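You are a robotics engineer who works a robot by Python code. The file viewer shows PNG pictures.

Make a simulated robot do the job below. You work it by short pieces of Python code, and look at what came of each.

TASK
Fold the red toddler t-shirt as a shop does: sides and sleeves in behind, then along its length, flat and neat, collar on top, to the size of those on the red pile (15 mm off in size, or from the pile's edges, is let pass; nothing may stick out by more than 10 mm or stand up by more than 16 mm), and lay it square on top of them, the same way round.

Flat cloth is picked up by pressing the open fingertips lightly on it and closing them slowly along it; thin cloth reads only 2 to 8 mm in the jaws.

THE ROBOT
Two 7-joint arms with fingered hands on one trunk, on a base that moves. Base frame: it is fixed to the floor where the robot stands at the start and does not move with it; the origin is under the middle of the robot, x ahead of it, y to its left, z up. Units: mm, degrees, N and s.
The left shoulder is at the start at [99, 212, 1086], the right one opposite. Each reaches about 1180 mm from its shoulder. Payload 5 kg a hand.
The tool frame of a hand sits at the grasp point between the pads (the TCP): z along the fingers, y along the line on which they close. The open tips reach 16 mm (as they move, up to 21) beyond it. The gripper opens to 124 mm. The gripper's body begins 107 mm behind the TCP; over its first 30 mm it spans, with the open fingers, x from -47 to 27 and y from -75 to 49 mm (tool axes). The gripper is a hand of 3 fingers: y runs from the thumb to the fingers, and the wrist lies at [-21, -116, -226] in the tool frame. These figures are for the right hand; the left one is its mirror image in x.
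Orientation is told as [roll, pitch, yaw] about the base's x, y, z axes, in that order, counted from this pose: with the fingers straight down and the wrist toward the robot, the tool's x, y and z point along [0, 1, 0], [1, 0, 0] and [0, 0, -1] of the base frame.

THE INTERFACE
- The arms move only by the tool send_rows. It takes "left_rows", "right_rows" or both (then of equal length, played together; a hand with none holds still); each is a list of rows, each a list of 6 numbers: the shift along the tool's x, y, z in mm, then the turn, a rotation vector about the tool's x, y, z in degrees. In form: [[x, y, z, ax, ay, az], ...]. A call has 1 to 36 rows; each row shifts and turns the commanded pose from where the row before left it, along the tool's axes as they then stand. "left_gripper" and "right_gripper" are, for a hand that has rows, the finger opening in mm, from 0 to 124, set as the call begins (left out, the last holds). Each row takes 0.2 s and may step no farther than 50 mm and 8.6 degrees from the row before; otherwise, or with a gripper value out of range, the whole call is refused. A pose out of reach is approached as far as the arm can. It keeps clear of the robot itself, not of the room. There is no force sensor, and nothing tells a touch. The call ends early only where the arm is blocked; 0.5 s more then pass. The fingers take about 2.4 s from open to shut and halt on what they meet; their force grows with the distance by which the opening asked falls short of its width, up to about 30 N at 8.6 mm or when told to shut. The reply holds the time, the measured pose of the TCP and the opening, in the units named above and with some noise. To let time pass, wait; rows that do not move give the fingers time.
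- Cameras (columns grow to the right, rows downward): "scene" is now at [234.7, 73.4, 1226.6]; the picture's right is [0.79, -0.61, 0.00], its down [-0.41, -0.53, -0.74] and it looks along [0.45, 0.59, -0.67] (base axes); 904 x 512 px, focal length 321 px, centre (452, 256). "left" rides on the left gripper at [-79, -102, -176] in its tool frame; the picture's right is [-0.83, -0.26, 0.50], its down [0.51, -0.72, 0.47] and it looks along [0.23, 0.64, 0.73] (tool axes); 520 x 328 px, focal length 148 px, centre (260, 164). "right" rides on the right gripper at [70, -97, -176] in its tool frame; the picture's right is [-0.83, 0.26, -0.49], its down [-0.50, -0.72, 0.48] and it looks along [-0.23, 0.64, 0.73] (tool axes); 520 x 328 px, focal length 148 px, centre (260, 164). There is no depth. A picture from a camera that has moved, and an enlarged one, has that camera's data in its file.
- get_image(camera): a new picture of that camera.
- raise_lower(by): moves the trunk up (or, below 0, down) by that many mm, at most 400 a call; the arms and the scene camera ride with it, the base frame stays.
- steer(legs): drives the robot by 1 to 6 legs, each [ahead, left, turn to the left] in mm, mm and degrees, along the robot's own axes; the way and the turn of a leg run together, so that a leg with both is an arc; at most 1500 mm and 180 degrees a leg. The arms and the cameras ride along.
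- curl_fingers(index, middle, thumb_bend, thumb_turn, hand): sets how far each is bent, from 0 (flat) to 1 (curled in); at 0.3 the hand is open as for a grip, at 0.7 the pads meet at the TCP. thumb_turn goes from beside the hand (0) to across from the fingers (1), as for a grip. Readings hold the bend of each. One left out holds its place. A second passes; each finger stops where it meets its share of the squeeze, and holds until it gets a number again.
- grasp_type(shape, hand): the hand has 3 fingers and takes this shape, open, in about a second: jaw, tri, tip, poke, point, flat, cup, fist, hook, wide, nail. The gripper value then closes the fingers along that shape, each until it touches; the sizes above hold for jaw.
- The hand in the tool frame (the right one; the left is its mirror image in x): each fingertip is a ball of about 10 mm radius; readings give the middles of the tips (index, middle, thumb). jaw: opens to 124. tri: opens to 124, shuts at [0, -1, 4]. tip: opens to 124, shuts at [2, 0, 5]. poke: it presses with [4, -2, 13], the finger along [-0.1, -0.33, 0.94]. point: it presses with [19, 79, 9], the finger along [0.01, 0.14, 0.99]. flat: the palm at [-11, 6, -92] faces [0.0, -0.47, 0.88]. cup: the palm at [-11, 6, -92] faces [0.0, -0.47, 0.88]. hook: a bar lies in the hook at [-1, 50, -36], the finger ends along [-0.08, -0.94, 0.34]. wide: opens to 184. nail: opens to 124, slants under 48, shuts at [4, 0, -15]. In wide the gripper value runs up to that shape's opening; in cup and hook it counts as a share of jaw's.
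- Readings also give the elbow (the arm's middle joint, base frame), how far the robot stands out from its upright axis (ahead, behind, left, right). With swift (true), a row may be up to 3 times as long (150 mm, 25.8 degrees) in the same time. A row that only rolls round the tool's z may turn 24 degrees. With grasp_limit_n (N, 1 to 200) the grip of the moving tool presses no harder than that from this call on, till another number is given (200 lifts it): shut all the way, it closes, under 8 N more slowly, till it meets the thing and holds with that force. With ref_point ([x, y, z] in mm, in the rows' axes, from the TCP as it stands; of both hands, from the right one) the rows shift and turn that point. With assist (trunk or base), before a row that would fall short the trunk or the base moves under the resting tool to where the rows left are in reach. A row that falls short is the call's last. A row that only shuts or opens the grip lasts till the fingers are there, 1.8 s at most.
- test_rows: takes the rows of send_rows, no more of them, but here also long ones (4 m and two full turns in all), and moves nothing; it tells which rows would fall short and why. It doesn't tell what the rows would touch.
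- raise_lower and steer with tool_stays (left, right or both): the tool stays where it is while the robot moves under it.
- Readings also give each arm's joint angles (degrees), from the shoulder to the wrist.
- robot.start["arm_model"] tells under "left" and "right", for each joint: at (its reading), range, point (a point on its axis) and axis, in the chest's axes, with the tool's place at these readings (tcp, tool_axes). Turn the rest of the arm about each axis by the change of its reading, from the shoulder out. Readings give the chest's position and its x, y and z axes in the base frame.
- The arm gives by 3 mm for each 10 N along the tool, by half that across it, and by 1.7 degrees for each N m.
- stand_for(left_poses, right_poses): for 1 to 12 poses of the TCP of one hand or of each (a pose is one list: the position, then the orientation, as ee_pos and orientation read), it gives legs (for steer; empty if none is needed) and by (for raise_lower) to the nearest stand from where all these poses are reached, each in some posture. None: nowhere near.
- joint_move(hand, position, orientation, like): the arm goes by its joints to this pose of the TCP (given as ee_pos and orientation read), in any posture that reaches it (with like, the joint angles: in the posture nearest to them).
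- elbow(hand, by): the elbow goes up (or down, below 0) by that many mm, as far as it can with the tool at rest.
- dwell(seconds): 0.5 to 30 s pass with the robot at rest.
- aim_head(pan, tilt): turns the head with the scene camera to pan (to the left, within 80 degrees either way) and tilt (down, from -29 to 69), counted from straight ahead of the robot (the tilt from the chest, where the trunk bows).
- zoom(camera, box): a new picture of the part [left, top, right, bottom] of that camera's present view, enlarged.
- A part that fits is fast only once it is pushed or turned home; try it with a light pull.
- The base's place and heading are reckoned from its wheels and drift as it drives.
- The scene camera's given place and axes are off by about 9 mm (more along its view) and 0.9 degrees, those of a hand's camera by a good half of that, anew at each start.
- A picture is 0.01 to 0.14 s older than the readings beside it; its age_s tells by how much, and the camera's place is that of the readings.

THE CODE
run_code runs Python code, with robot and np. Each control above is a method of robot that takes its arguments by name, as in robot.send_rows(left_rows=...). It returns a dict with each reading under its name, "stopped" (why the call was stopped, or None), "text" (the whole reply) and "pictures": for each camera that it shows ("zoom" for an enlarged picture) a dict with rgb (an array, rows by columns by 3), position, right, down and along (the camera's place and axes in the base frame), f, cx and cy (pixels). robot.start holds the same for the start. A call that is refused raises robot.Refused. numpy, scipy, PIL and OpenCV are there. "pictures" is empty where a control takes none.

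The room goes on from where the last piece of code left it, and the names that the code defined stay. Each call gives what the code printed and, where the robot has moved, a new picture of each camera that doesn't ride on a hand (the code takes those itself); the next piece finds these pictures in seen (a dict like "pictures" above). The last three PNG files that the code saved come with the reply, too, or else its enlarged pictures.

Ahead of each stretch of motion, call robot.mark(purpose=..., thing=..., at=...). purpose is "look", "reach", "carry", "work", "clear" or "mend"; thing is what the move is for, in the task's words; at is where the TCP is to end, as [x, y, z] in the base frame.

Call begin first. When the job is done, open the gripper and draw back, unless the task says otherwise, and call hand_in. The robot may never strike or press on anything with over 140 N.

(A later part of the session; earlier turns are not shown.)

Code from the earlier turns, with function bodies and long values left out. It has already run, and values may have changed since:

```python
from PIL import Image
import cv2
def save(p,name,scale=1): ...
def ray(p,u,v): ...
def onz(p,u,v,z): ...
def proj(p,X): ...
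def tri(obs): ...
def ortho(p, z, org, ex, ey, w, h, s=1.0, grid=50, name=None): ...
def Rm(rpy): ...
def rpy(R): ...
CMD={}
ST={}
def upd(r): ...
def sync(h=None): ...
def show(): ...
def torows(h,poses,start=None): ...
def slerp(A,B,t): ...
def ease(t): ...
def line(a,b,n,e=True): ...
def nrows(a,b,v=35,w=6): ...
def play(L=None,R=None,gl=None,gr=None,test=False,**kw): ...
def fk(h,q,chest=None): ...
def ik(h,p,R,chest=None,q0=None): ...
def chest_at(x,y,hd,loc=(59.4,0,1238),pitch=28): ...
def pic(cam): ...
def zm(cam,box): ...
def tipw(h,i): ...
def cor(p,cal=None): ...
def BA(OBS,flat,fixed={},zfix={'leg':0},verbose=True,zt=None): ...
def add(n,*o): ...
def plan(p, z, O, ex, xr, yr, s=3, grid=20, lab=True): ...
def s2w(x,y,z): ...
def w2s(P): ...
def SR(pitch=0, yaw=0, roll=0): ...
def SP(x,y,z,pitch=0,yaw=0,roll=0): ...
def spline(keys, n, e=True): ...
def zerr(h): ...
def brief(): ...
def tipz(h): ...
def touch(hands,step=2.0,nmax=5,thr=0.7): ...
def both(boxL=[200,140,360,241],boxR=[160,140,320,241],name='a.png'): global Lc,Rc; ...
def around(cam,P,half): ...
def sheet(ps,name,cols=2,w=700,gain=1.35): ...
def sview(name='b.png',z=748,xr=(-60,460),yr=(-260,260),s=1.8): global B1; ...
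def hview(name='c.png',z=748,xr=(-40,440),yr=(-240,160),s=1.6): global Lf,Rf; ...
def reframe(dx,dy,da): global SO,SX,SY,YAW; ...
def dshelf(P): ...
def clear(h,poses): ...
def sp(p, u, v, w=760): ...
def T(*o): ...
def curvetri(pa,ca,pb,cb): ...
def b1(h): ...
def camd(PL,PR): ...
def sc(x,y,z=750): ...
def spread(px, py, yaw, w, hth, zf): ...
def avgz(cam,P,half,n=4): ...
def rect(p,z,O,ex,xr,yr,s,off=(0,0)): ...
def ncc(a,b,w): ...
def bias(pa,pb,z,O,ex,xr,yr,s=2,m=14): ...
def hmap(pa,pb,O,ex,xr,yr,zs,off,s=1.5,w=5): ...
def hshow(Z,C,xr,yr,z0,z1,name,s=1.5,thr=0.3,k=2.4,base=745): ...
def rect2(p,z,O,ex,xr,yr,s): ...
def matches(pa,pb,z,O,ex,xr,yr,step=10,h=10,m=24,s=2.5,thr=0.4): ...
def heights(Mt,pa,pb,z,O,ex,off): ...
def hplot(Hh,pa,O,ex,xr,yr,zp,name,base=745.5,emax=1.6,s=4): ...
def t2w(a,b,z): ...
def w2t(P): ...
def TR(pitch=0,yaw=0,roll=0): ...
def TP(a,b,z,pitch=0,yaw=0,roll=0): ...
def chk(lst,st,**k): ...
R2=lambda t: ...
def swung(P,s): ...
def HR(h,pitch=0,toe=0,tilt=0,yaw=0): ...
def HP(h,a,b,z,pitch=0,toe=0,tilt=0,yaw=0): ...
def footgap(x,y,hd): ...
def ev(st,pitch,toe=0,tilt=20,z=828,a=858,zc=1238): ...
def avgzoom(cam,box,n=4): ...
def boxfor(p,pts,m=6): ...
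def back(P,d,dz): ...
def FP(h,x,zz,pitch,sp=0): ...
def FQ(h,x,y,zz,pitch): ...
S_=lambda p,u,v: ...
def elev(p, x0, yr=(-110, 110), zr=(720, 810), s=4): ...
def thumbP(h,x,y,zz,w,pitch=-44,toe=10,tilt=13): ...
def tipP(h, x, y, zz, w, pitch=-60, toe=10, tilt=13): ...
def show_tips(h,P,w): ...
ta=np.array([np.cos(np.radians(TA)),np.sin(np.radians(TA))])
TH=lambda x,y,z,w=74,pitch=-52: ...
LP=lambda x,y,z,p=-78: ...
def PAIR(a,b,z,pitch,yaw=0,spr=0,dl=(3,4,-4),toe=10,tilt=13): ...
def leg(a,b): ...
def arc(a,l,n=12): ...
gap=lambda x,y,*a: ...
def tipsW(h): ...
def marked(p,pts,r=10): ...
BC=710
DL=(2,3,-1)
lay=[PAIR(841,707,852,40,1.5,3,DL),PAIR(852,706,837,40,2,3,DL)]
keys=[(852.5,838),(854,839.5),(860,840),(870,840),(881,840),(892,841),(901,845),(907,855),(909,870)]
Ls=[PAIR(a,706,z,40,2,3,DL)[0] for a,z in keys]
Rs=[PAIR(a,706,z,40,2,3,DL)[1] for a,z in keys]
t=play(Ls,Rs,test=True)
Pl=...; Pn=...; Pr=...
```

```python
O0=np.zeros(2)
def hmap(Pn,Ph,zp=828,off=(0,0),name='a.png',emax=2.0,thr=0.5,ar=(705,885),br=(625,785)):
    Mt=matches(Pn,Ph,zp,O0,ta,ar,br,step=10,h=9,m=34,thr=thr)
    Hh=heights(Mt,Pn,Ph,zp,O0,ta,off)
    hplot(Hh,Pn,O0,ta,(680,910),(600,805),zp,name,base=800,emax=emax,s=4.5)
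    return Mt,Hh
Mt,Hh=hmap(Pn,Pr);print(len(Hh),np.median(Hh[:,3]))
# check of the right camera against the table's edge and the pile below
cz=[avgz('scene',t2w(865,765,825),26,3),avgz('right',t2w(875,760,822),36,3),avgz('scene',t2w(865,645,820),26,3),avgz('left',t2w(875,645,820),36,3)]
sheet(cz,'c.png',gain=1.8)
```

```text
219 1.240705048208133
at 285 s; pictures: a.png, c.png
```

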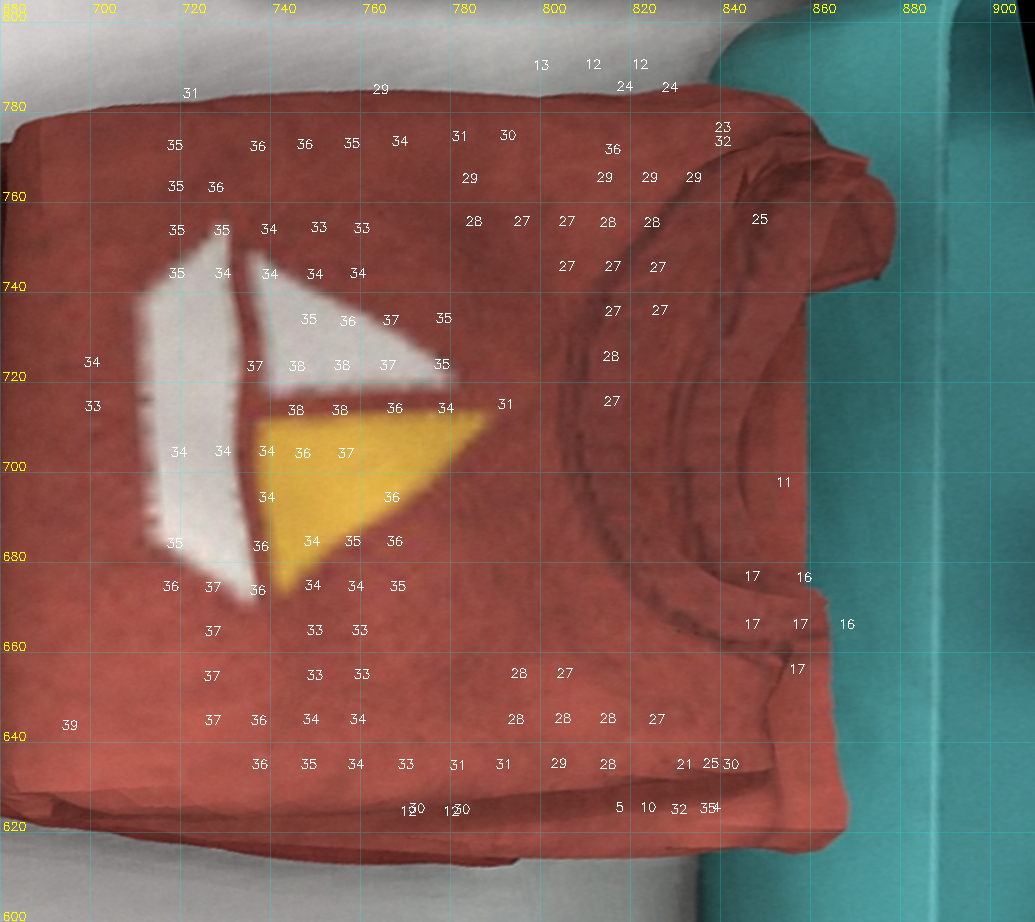

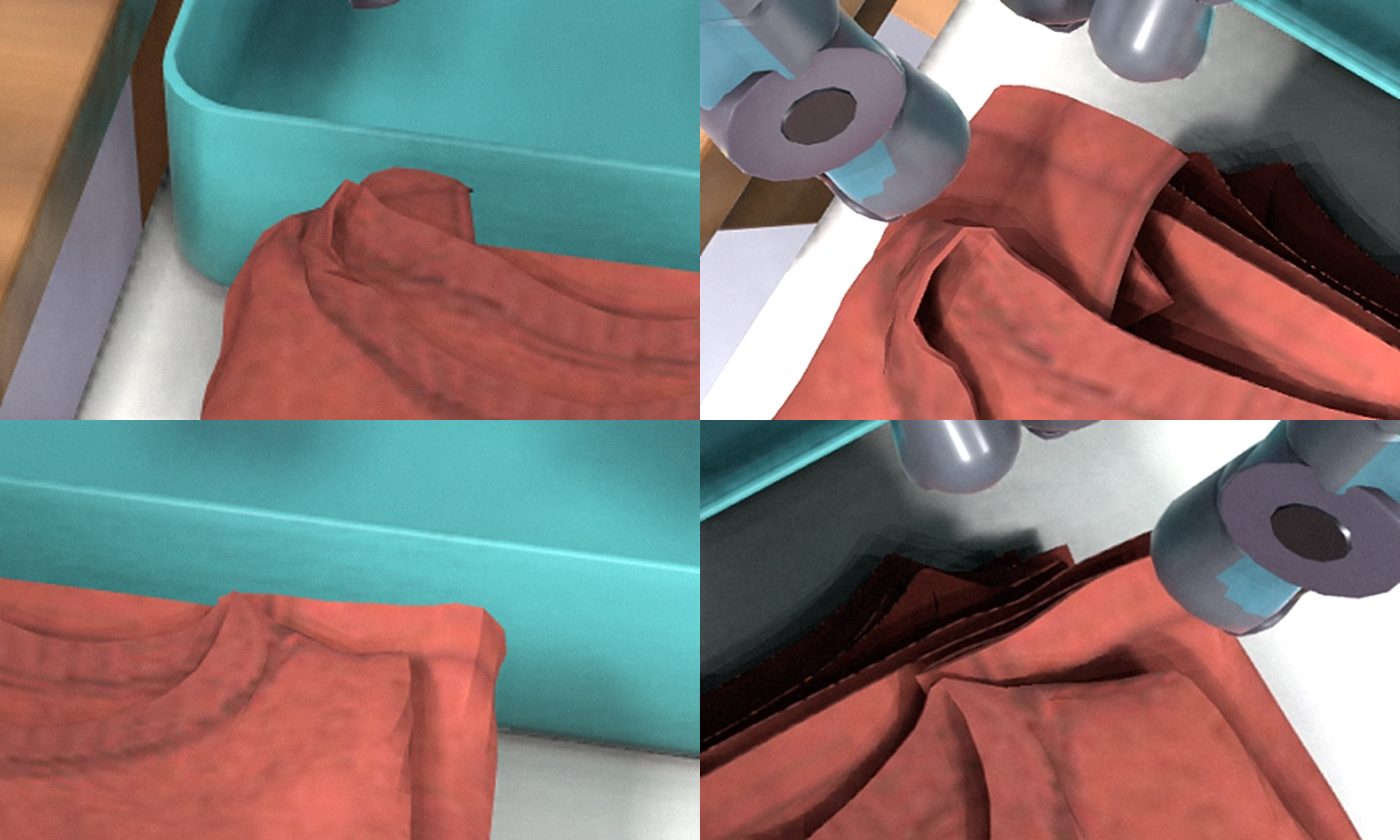

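```python
def TT(*o): X,e=tri(o);return w2t(X).round(1),np.round(e,1)
print('L tip',TT(S_(cz[0],346,181),S_(cz[1],287,229)))
print('L flap seam corner',TT(S_(cz[0],468,186),S_(cz[1],487,158)))
print('L flap outer',TT(S_(cz[0],372,178),S_(cz[1],300,87)))
print('R tip',TT(S_(cz[2],234,173),S_(cz[3],240,260)))
print('R shoulder',TT(S_(cz[2],408,236),S_(cz[3],478,252)))
print('R flap corner',TT(S_(cz[2],240,172),S_(cz[3],216,250)))
Mt2,Hh2=hmap(Pn,Pl,name='b.png',emax=5);print(np.median(Hh2[:,3]))
# pile's own top from the two earlier scene views
```

```text
L tip (array([868.2, 767.3, 831.4]), array([1., 1.]))
L flap seam corner (array([895.6, 747.6, 811. ]), array([0., 0.]))
L flap outer (array([889.9, 775.1, 818.8]), array([8.4, 8.4]))
R tip (array([876.7, 670.1, 817. ]), array([2.2, 2.2]))
R shoulder (array([857.9, 632.4, 823.4]), array([2.2, 2.2]))
R flap corner (array([880.1, 670.7, 813.8]), array([0.6, 0.6]))
5.767423105203351
at 285 s; pictures: b.png
```

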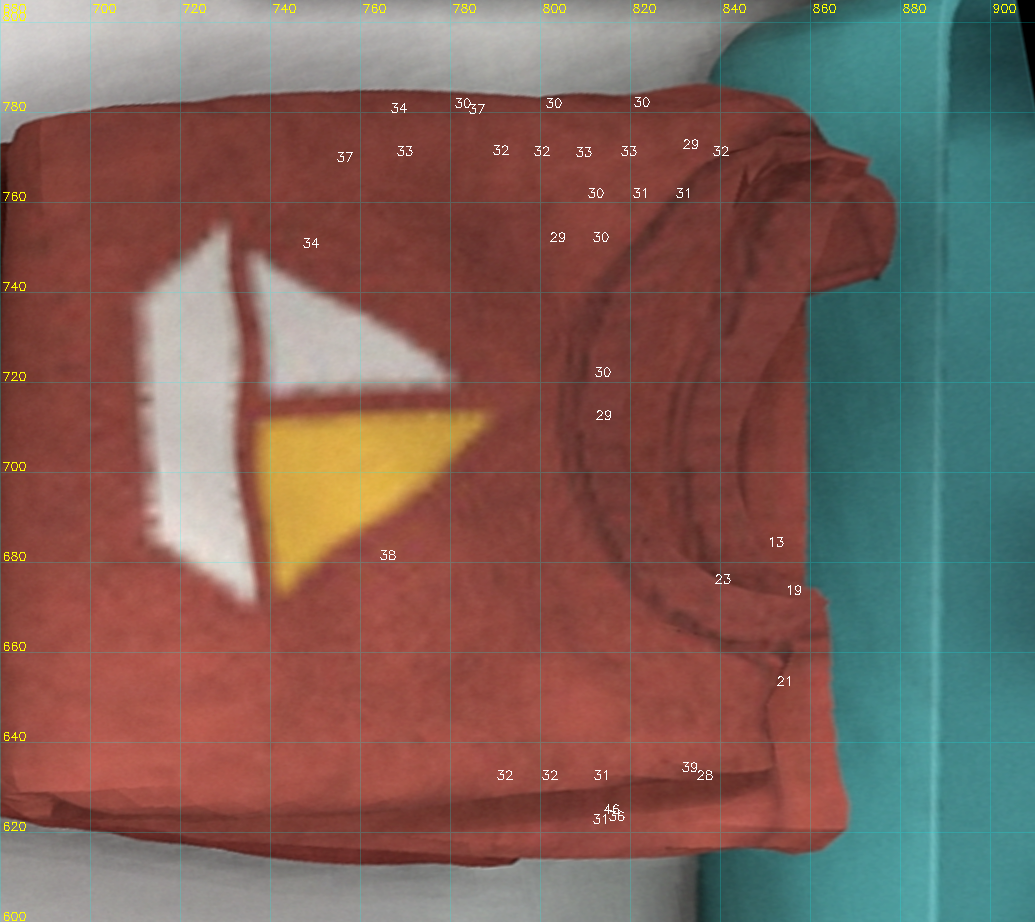

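```python
LQ=lambda a,b,z,p=0: HP('left',a+2,b+2,z-2,p,18,6)
RQ=lambda a,b,z,p=0: HP('right',a,b+1,z,p,18,6)
Ls=spline([CMD['left'],HP('left',872,766,880,20,14,10),LQ(836,765,862,3),LQ(832,765,835)],11)
Rs=spline([CMD['right'],HP('right',872,652,878,20,14,10),RQ(837,652,858,3),RQ(833,652,831)],11)
print(camd(Ls,Rs))
t=play(Ls,Rs,test=True)
if 'every row' in t['text']:
    robot.mark(purpose='reach',thing='shoulders of the folded red t-shirt',at=[float(v) for v in Ls[-1][0]])
    play(Ls,Rs,gl=4,gr=4)
    for h in CMD: print(h,w2t(CMD[h][0]),w2t(ST[h+'_ee_pos'])-w2t(CMD[h][0]),[w2t(p).round().tolist() for p in tipsW(h)])
    Pn1=avgz('scene',t2w(790,700,815),72,3)
    sheet([Pn1,avgz('left',t2w(845,700,820),70,2),avgz('right',t2w(845,700,820),70,2)],'c.png',gain=1.5)
```

```text
[82. 81. 80. 79. 79. 76. 73. 71. 70. 70. 70.]
every row is in reach
left fingertips at the last pose, as now bent (base frame): [[516.0, 1011.0, 829.0], [515.0, 1034.0, 827.0], [473.0, 1016.0, 831.0]]
right fingertips at the last pose, as now bent (base frame): [[546.0, 933.0, 827.0], [562.0, 914.0, 824.0], [520.0, 899.0, 828.0]]
left [834. 767. 833.] [-1.36 -1.14  0.4 ] [[841.0, 753.0, 829.0], [847.0, 777.0, 827.0], [820.0, 770.0, 830.0]]
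right [833. 653. 831.] [ 0.24 -0.19  0.9 ] [[843.0, 665.0, 828.0], [848.0, 642.0, 824.0], [821.0, 650.0, 829.0]]
at 288 s; pictures: scene, c.png
```

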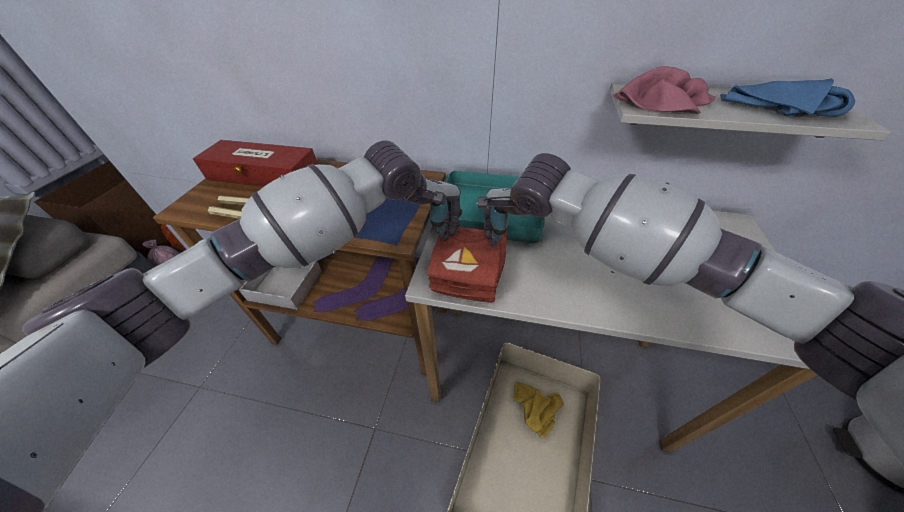

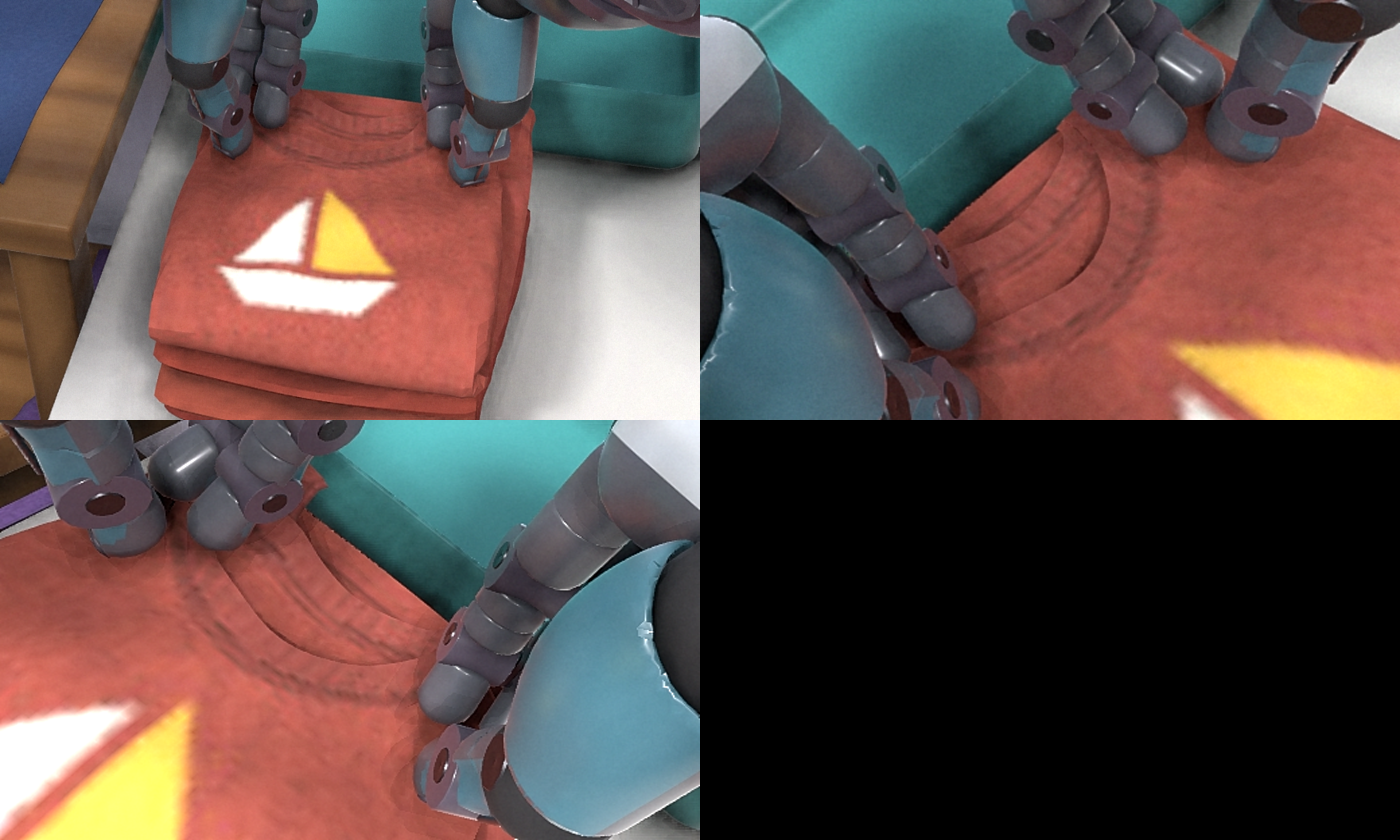

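```python
robot.mark(purpose='work',thing='top half of the folded red t-shirt, smooth it over the hem',at=[float(v) for v in LQ(850,758,835)[0]])
play(line(CMD['left'],LQ(842,761,835),3),line(CMD['right'],RQ(841,648,831),3))
Pn2=avgz('scene',t2w(790,700,815),72,3)
Image.fromarray(np.hstack([plan(c,820,[0,0],ta,(660,910),(590,810),2.7) for c in (Pn1,Pn2)])).save('a.png')
sheet([avgz('left',t2w(855,700,820),60,2),avgz('right',t2w(855,700,820),60,2)],'c.png',gain=1.5)
M=matches(Pn1,Pn2,825,O0,ta,(700,860),(640,780),step=20,h=10,m=16,thr=0.5)
for b in range(780,639,-20): print(b,'  '.join('%4.1f,%4.1f'%tuple(M[(M[:,0]==a)&(M[:,1]==b)][0,2:4]) if ((M[:,0]==a)&(M[:,1]==b)).any() else '    -    ' for a in range(700,861,20)))
```

```text
780 10.0, 0.4   8.8, 0.0   7.6,-0.4   6.4,-1.2   5.6,-1.6      -      10.4,-3.6  11.2,-3.2  11.6,-3.6
760  9.2, 0.0   8.4,-0.4   6.4,-0.8   5.2,-1.2   5.6,-1.6      -          -      11.2,-3.2  10.8,-3.2
740  8.4, 0.0   8.0,-0.8   8.0,-0.8   6.8,-1.2   5.6,-1.6   6.0,-1.2   5.6,-1.6   9.6,-3.2      -    
720  7.6,-0.4   7.2,-0.8   6.4,-1.2   6.4,-1.6   4.8,-1.6   4.8,-1.2   4.8,-1.2   4.0,-1.6   0.4,-8.0
700  7.2,-0.4   6.4,-0.8   5.6,-1.6   6.4,-1.6   4.0,-2.0   4.0,-2.0   4.4,-1.6   3.6,-1.6   0.4,-0.8
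680  6.0,-0.4   5.6,-0.8   4.8,-1.2   5.6,-1.6   4.4,-2.0   3.6,-2.4   4.4,-2.0   4.0,-2.0      -    
660  5.6,-0.4   5.2,-0.8   4.0,-1.2   4.8,-1.6   4.0,-2.0   4.4,-2.4   6.8,-4.0   7.6,-4.0   7.6,-4.4
640  5.2,-0.4   4.4,-0.8   3.2,-0.8   2.8,-1.2   2.4,-1.6   2.8,-2.0   7.2,-4.0   7.6,-4.4   8.4,-4.4
at 289 s; pictures: scene, a.png, c.png
```

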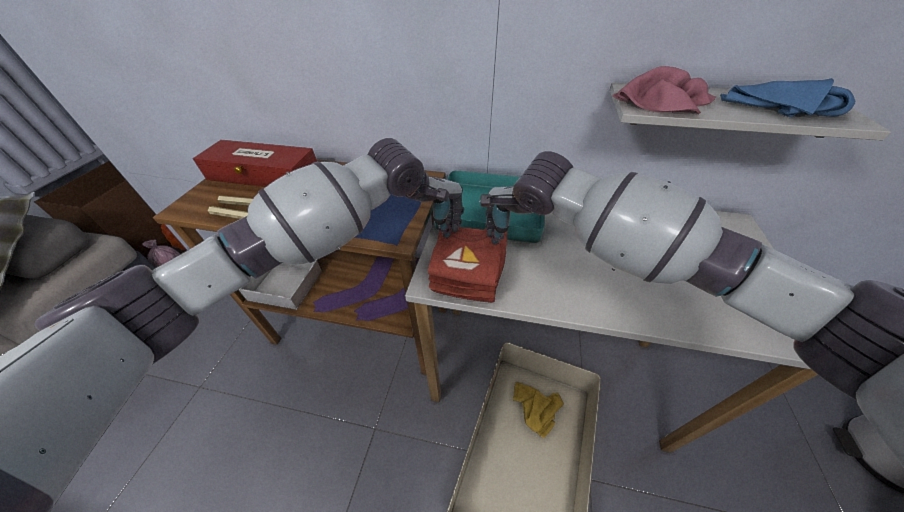

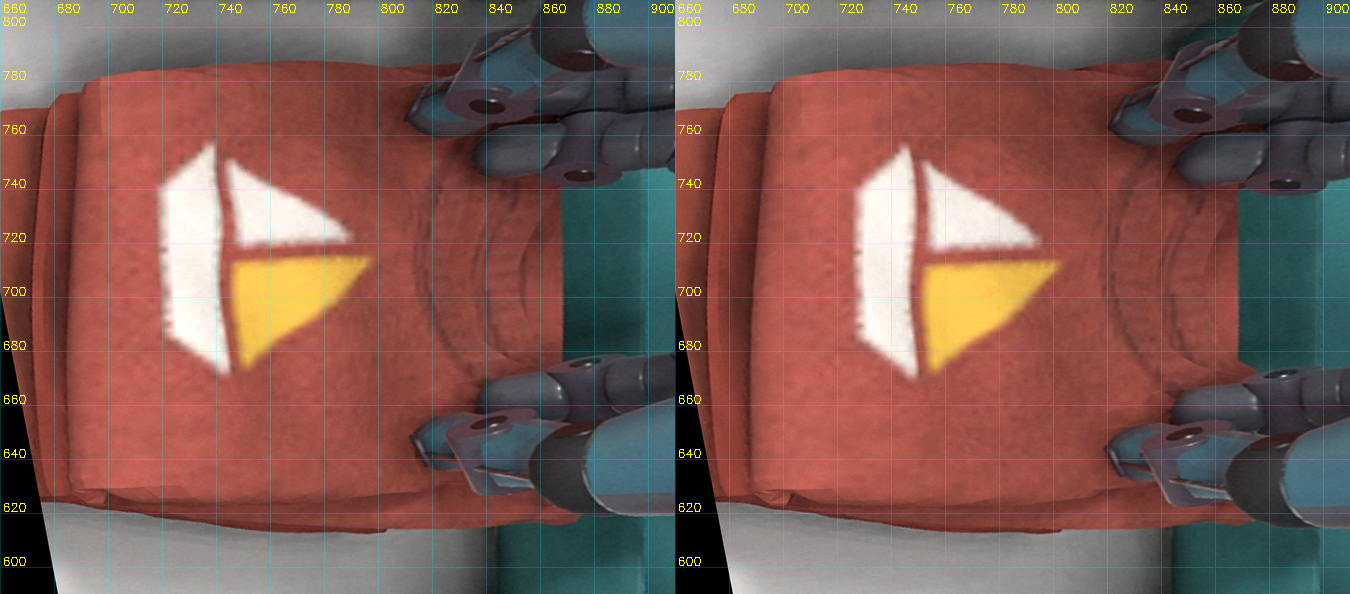

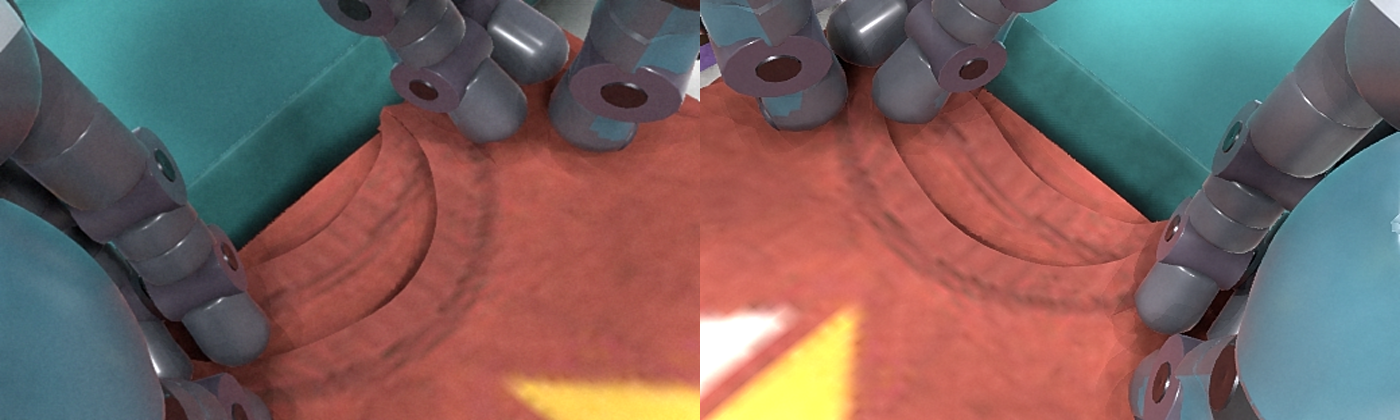

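```python
play(line(CMD['left'],LQ(853,757,834),3),line(CMD['right'],RQ(850,644,830),3))
Pn3=avgz('scene',t2w(790,700,815),72,3)
Image.fromarray(np.hstack([plan(c,820,[0,0],ta,(660,910),(590,810),2.7) for c in (Pn1,Pn3)])).save('a.png')
sheet([avgz('left',t2w(865,700,820),60,2),avgz('right',t2w(865,700,820),60,2)],'c.png',gain=1.5)
M=matches(Pn1,Pn3,825,O0,ta,(700,860),(640,780),step=20,h=10,m=26,thr=0.5)
for b in range(780,639,-20): print(b,'  '.join('%4.1f,%4.1f'%tuple(M[(M[:,0]==a)&(M[:,1]==b)][0,2:4]) if ((M[:,0]==a)&(M[:,1]==b)).any() else '    -    ' for a in range(700,861,20)))
```

```text
780 18.0, 1.2  16.8,-0.4  15.2,-2.0   2.0,24.4      -          -      21.2,-8.0  22.0,-8.0  22.8,-8.4
760 16.8, 0.4  15.2,-0.8      -      11.2,-3.2      -          -      20.4,-7.6  21.2,-8.0  22.0,-7.6
740 15.6, 0.0  14.8,-0.8  13.6,-2.0  12.8,-2.4  11.6,-3.6      -      12.4,-5.2  20.0,-7.6      -    
720 14.0, 0.0  13.2,-1.2  12.0,-2.4  11.6,-2.8  10.4,-3.6  10.0,-4.0   9.6,-4.4   8.4,-4.4   0.8,-18.8
700 13.2,-0.4  12.0,-1.2  11.2,-6.8  11.6,-2.8   8.4,-4.0   8.4,-4.4   8.0,-5.2   8.4,-4.4   0.4,-4.8
680 11.6,-0.4  10.4,-1.2   9.2,-2.0  10.8,-2.8   8.4,-3.6   7.6,-4.8   7.6,-5.6   8.8,-5.2      -    
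660 10.0,-0.4   9.2,-1.2   7.6,-2.0   8.8,-2.8   8.0,-3.2   8.0,-5.2  14.8,-8.0  15.2,-8.4  15.6,-8.4
640  9.2,-0.8   7.2,-1.2   6.4,-1.6   5.6,-2.4   5.6,-3.2   6.4,-4.0  14.4,-8.0  15.6,-8.4  17.2,-8.8
at 290 s; pictures: scene, a.png, c.png
```

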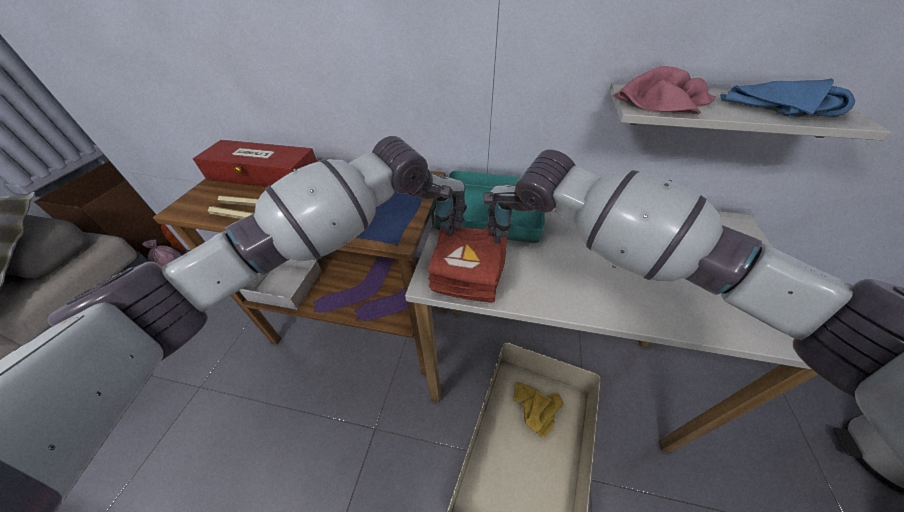

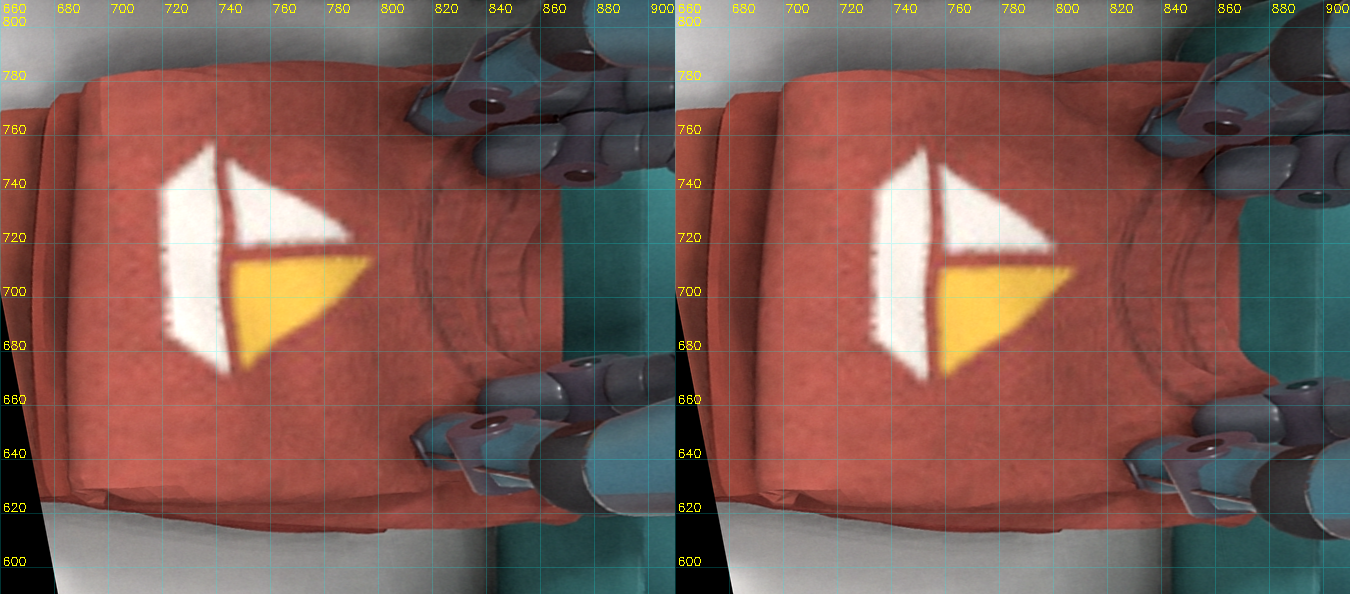

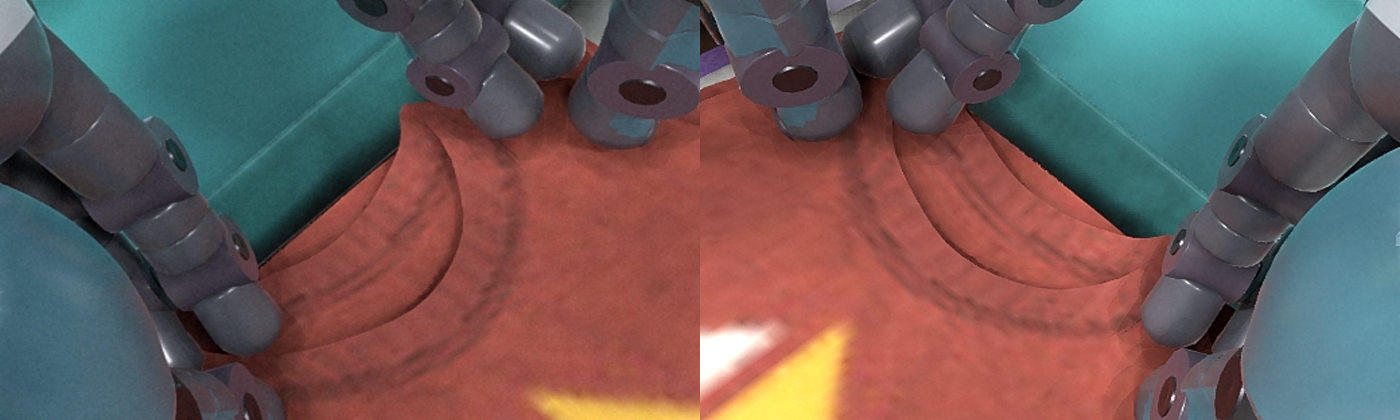

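```python
robot.mark(purpose='clear',thing='folded red toddler t-shirt',at=[float(v) for v in LQ(850,760,895)[0]])
play([LQ(853,757,840),LQ(853,757,852),LQ(852,758,872),LQ(850,760,889),LQ(849,761,897)],[RQ(850,644,836),RQ(850,644,849),RQ(850,644,870),RQ(849,645,888),RQ(849,646,897)])
Pn=avgz('scene',t2w(785,700,815),72,4)
Pl=avgz('left',t2w(800,700,820),100,3);Pr=avgz('right',t2w(800,700,820),100,3)
sheet([Pn,Pl,Pr],'c.png',gain=1.5)
Image.fromarray(plan(Pn,820,[0,0],ta,(660,940),(580,840),3.6)).save('b.png')
Mt,Hh=hmap(Pn,Pr,emax=2.5);print(len(Hh),np.median(Hh[:,3]),w2t(Pr['position']))
```

```text
282 2.4677002943319506 [ 736.65  665.94 1076.3 ]
at 292 s; pictures: scene, c.png, b.png, a.png
```

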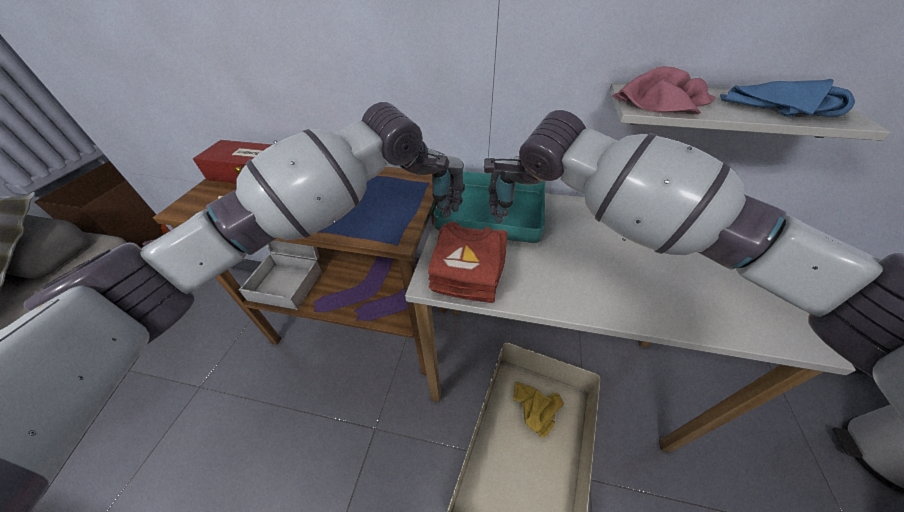

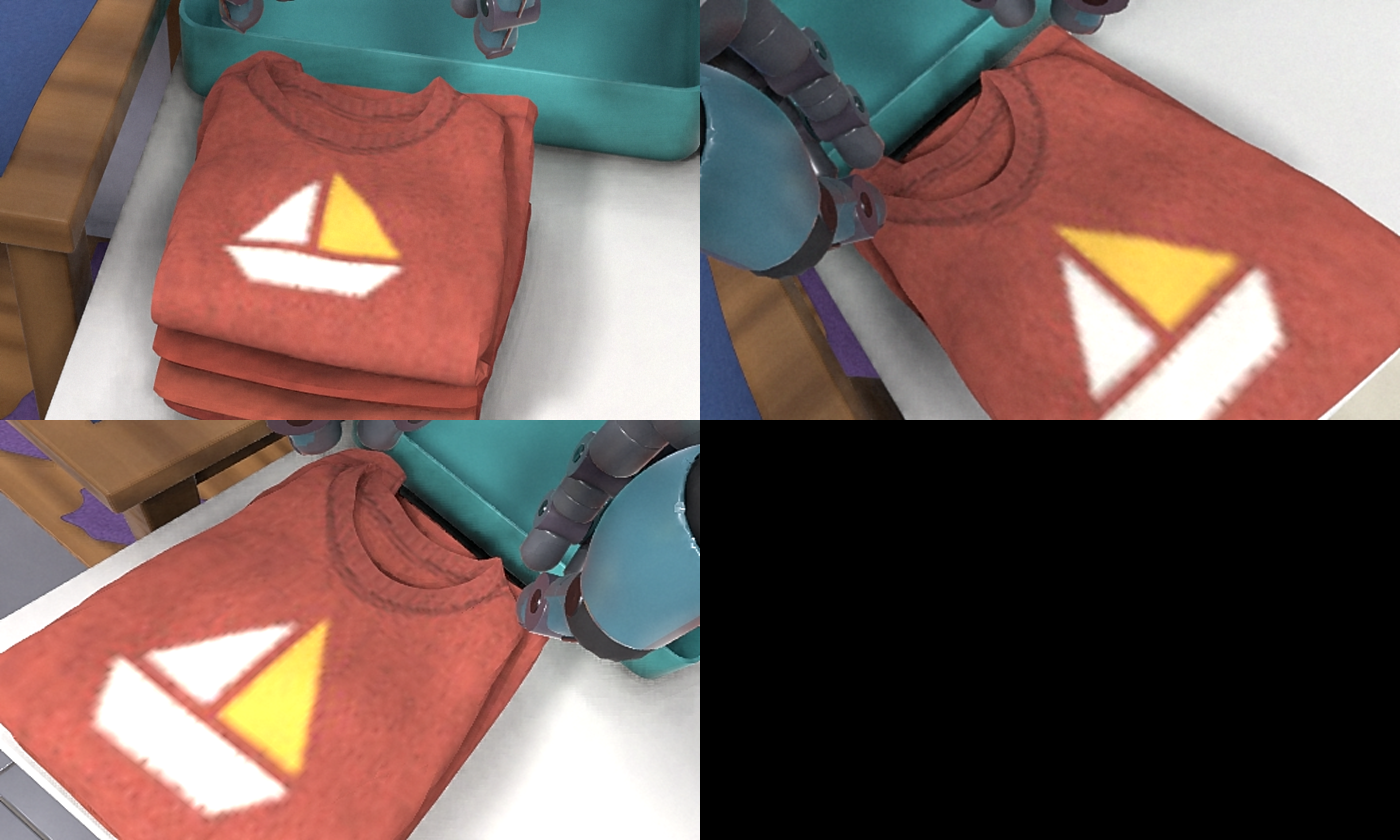

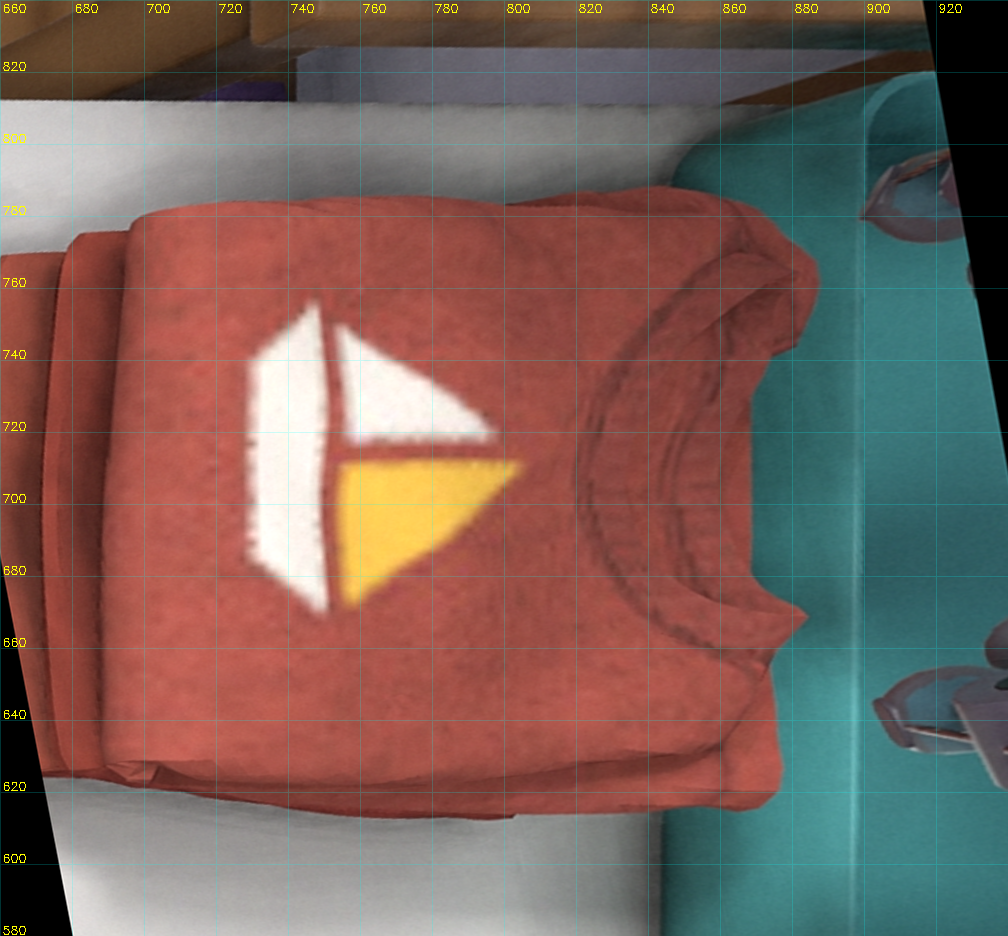

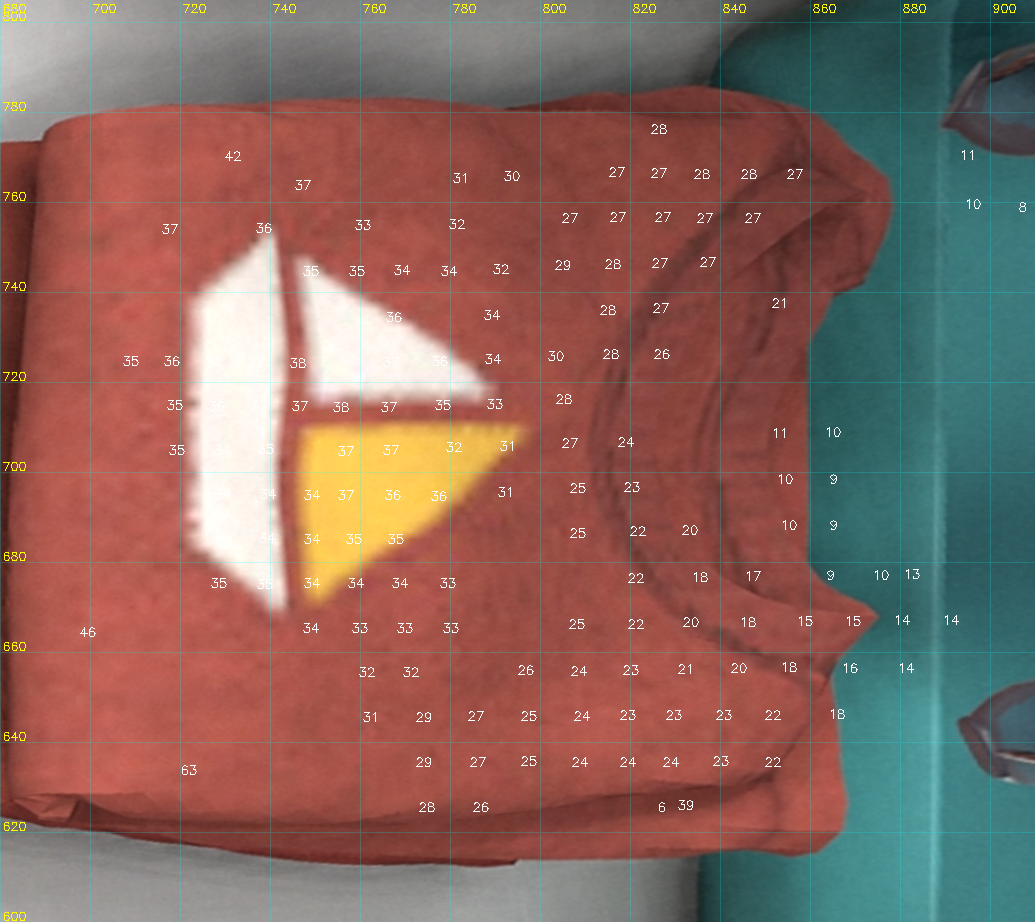

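```python
PALM=np.array([-11,6,-92.])
def FH(a,b,z,yaw=85,pitch=-28):
    R=TR(pitch,yaw);return (t2w(a,b,z)-R@PALM,R)
st=tuple(ST['robot x, y, heading'])
for yaw in (60,75,88):
    P=FH(735,655,815,yaw);print(yaw,'tcp',w2t(P[0]).round(),'wrist',w2t(P[0]+P[1]@[-21,-116,-226]).round(),'cam',w2t(P[0]+P[1]@[70,-97,-176]).round(),'tip',w2t(P[0]+P[1]@[0,131,-22]).round())
    chk([('right',FH(735,655,930,yaw)),('right',P)],st)
Lh=HP('left',640,850,960,-20,15,6)
chk([('left',Lh)],st);print(ST['right_joint angles'],ST['left_joint angles'])
```

```text
60 tcp [744. 693. 731.] wrist [658. 502. 876.] cam [600. 583. 841.] tip [797. 785. 812.]
  right [744. 693. 846.] [ 90.  44. -83. 106.  45. -20.  24.] err 0.0 margin 38 elbow [ 465.  110. 1056.]
  right [744. 693. 731.] [ 81.  40. -84.  97.  40. -12.  21.] err 0.0 margin 47 elbow [448. 132. 998.]
75 tcp [734. 694. 731.] wrist [700. 488. 876.] cam [623. 550. 841.] tip [761. 796. 812.]
  right [734. 694. 846.] [ 71.  37. -54. 100.  85. -39. -34.] err 0.0 margin 44 elbow [420. 148. 948.]
  right [734. 694. 731.] [ 64.  33. -54.  91.  90. -35. -49.] err 0.0 margin 53 elbow [391. 172. 902.]
88 tcp [725. 693. 731.] wrist [739. 484. 876.] cam [649. 528. 841.] tip [729. 799. 812.]
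  right [725. 693. 846.] [ 66.  29. -42.  94.  93. -57. -52.] err 0.0 margin 50 elbow [413. 196. 907.]
  right [725. 693. 731.] [ 61.  26. -43.  85.  95. -55. -65.] err 0.0 margin 49 elbow [385. 219. 871.]
  left [640. 850. 960.] [ 69.  69. -49. 134.  36. -53.  48.] err 0.0 margin 10 elbow [ 175. 1252. 1096.]
[94.4, 32.3, -70.4, 94.2, 47.6, -67.4, 49.7] [87.3, 36.3, -58.2, 91.3, 55.7, -65.9, 25.4]
at 292 s; pictures: none, as the robot has not moved
```

```python
Lh=HP('left',720,910,940,-25,20,6)
Rh=FH(735,655,965,85)
Ls=spline([CMD['left'],HP('left',800,830,930,-10,19,6),Lh],14);Rs=spline([CMD['right'],(t2w(790,665,895),slerp(CMD['right'][1],Rh[1],0.5)),Rh],14)
print(camd(Ls,Rs),[round(w2t(r[0])[2]) for r in Rs],clear('right',Rs))
t=play(Ls,Rs,test=True)
if 'every row' in t['text']:
    robot.mark(purpose='reach',thing='fold of the red toddler t-shirt, to pat it flat',at=[float(v) for v in FH(735,655,818,85)[0]])
    play(Ls,Rs,gl=40)
    upd(robot.grasp_type(shape='flat',hand='right'))
    print(ST['right_fingertips'],[w2t(p).round().tolist() for p in tipsW('right')])
    sheet([around('scene',t2w(735,680,900),130),pic('left'),pic('right')],'c.png',gain=1.4)
```

```text
[ 83. 100. 122. 147. 175. 203. 232. 260. 287. 312. 334. 353. 367. 377.] [897, 897, 897, 897, 896, 896, 895, 894, 892, 890, 887, 885, 882, 881] (205, 209)
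every row is in reach
left fingertips at the last pose, as now bent (base frame): [[349.0, 1100.0, 940.0], [348.0, 1125.0, 941.0], [326.0, 1111.0, 932.0]]
right fingertips at the last pose, as now bent (base frame): [[411.0, 922.0, 882.0], [434.0, 928.0, 882.0], [425.0, 902.0, 871.0]]
[[15.8, 114.7, -24.5], [-14.2, 125.7, -17.9], [56.9, 65.9, -56.1]] [[719.0, 784.0, 958.0], [750.0, 794.0, 957.0], [673.0, 730.0, 962.0]]
at 296 s; pictures: scene, c.png
```

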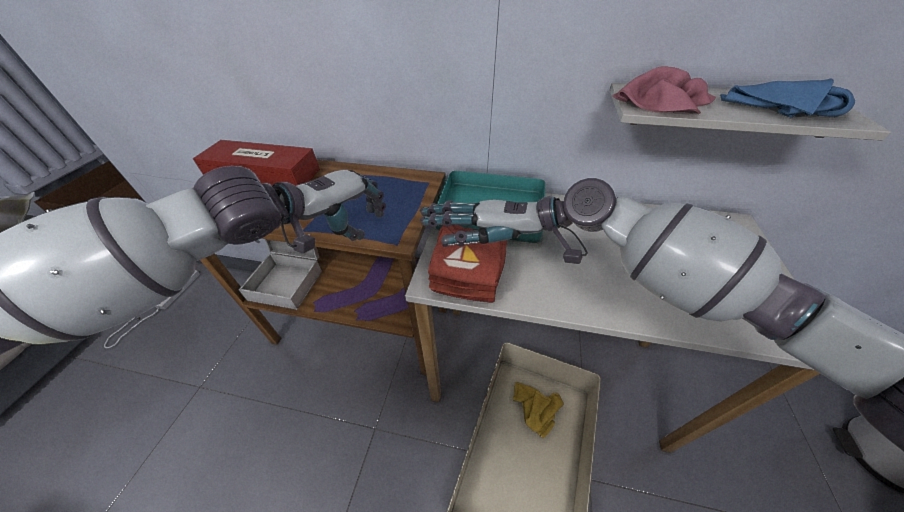

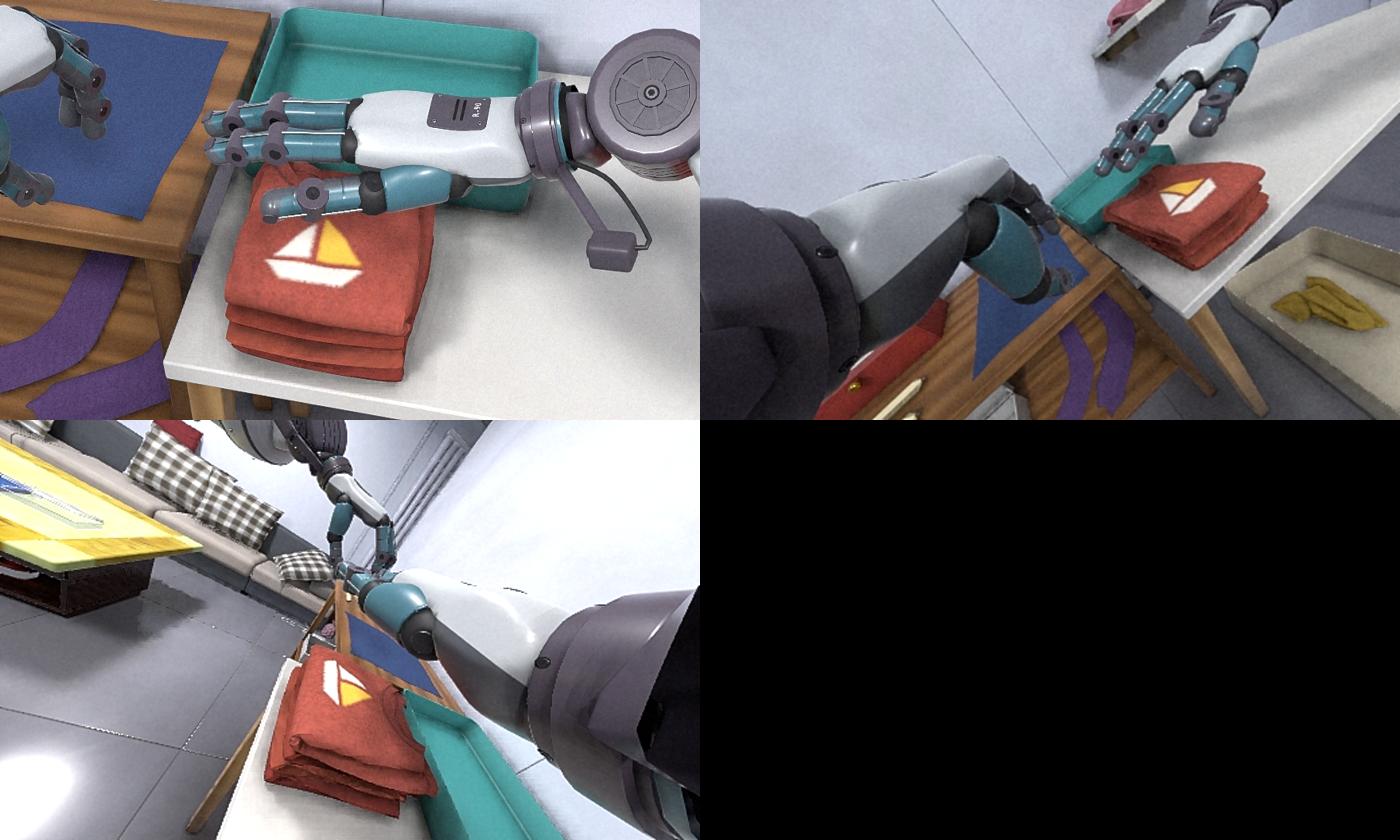

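```python
sd=[avgz('right',t2w(785,650,800),62,3),avgz('left',t2w(770,740,800),46,3),avgz('left',t2w(720,700,960),56,2),avgz('scene',t2w(720,690,960),75,2)]
sheet(sd,'c.png',gain=1.5)
def elevT(p,plane,val,rng,zr,s=4):
    q=cor(p);us=np.arange(rng[0],rng[1],np.sign(rng[1]-rng[0])/s);zs=np.arange(zr[1],zr[0],-1/s);U,Z=np.meshgrid(us,zs)
    A_,B_=(U,val+0*U) if plane=='b' else (val+0*U,U)
    tb=np.array([-ta[1],ta[0]])
    P=np.stack([ta[0]*A_+tb[0]*B_,ta[1]*A_+tb[1]*B_,Z],-1)-np.array(q['position'])
    d=P@np.array(q['along']);u=q['cx']+q['f']*(P@np.array(q['right']))/d;v=q['cy']+q['f']*(P@np.array(q['down']))/d
    im=cv2.remap(np.clip(q['rgb']*1.5,0,255).astype(np.uint8),u.astype(np.float32),v.astype(np.float32),cv2.INTER_CUBIC).copy();ov=im.copy()
    for z in range(int(np.ceil(zr[0]/10))*10,zr[1],10):
        r=int((zr[1]-z)*s);cv2.line(ov,(0,r),(im.shape[1],r),(0,255,255),1)
    im=cv2.addWeighted(im,0.75,ov,0.25,0)
    for z in range(int(np.ceil(zr[0]/10))*10,zr[1],10): cv2.putText(im,str(z),(2,int((zr[1]-z)*s)-2),0,0.4,(255,255,0))
    for x in range(int(np.ceil(min(rng)/20))*20,max(rng),20): cv2.putText(im,str(x),(int(abs(x-rng[0])*s)-10,12),0,0.4,(0,0,255))
    return im
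Image.fromarray(np.vstack([elevT(sd[0],'b',622,(660,920),(735,865)),elevT(sd[1],'b',783,(660,920),(735,865))])).save('a.png')
```

```text
at 296 s; pictures: c.png, a.png
```

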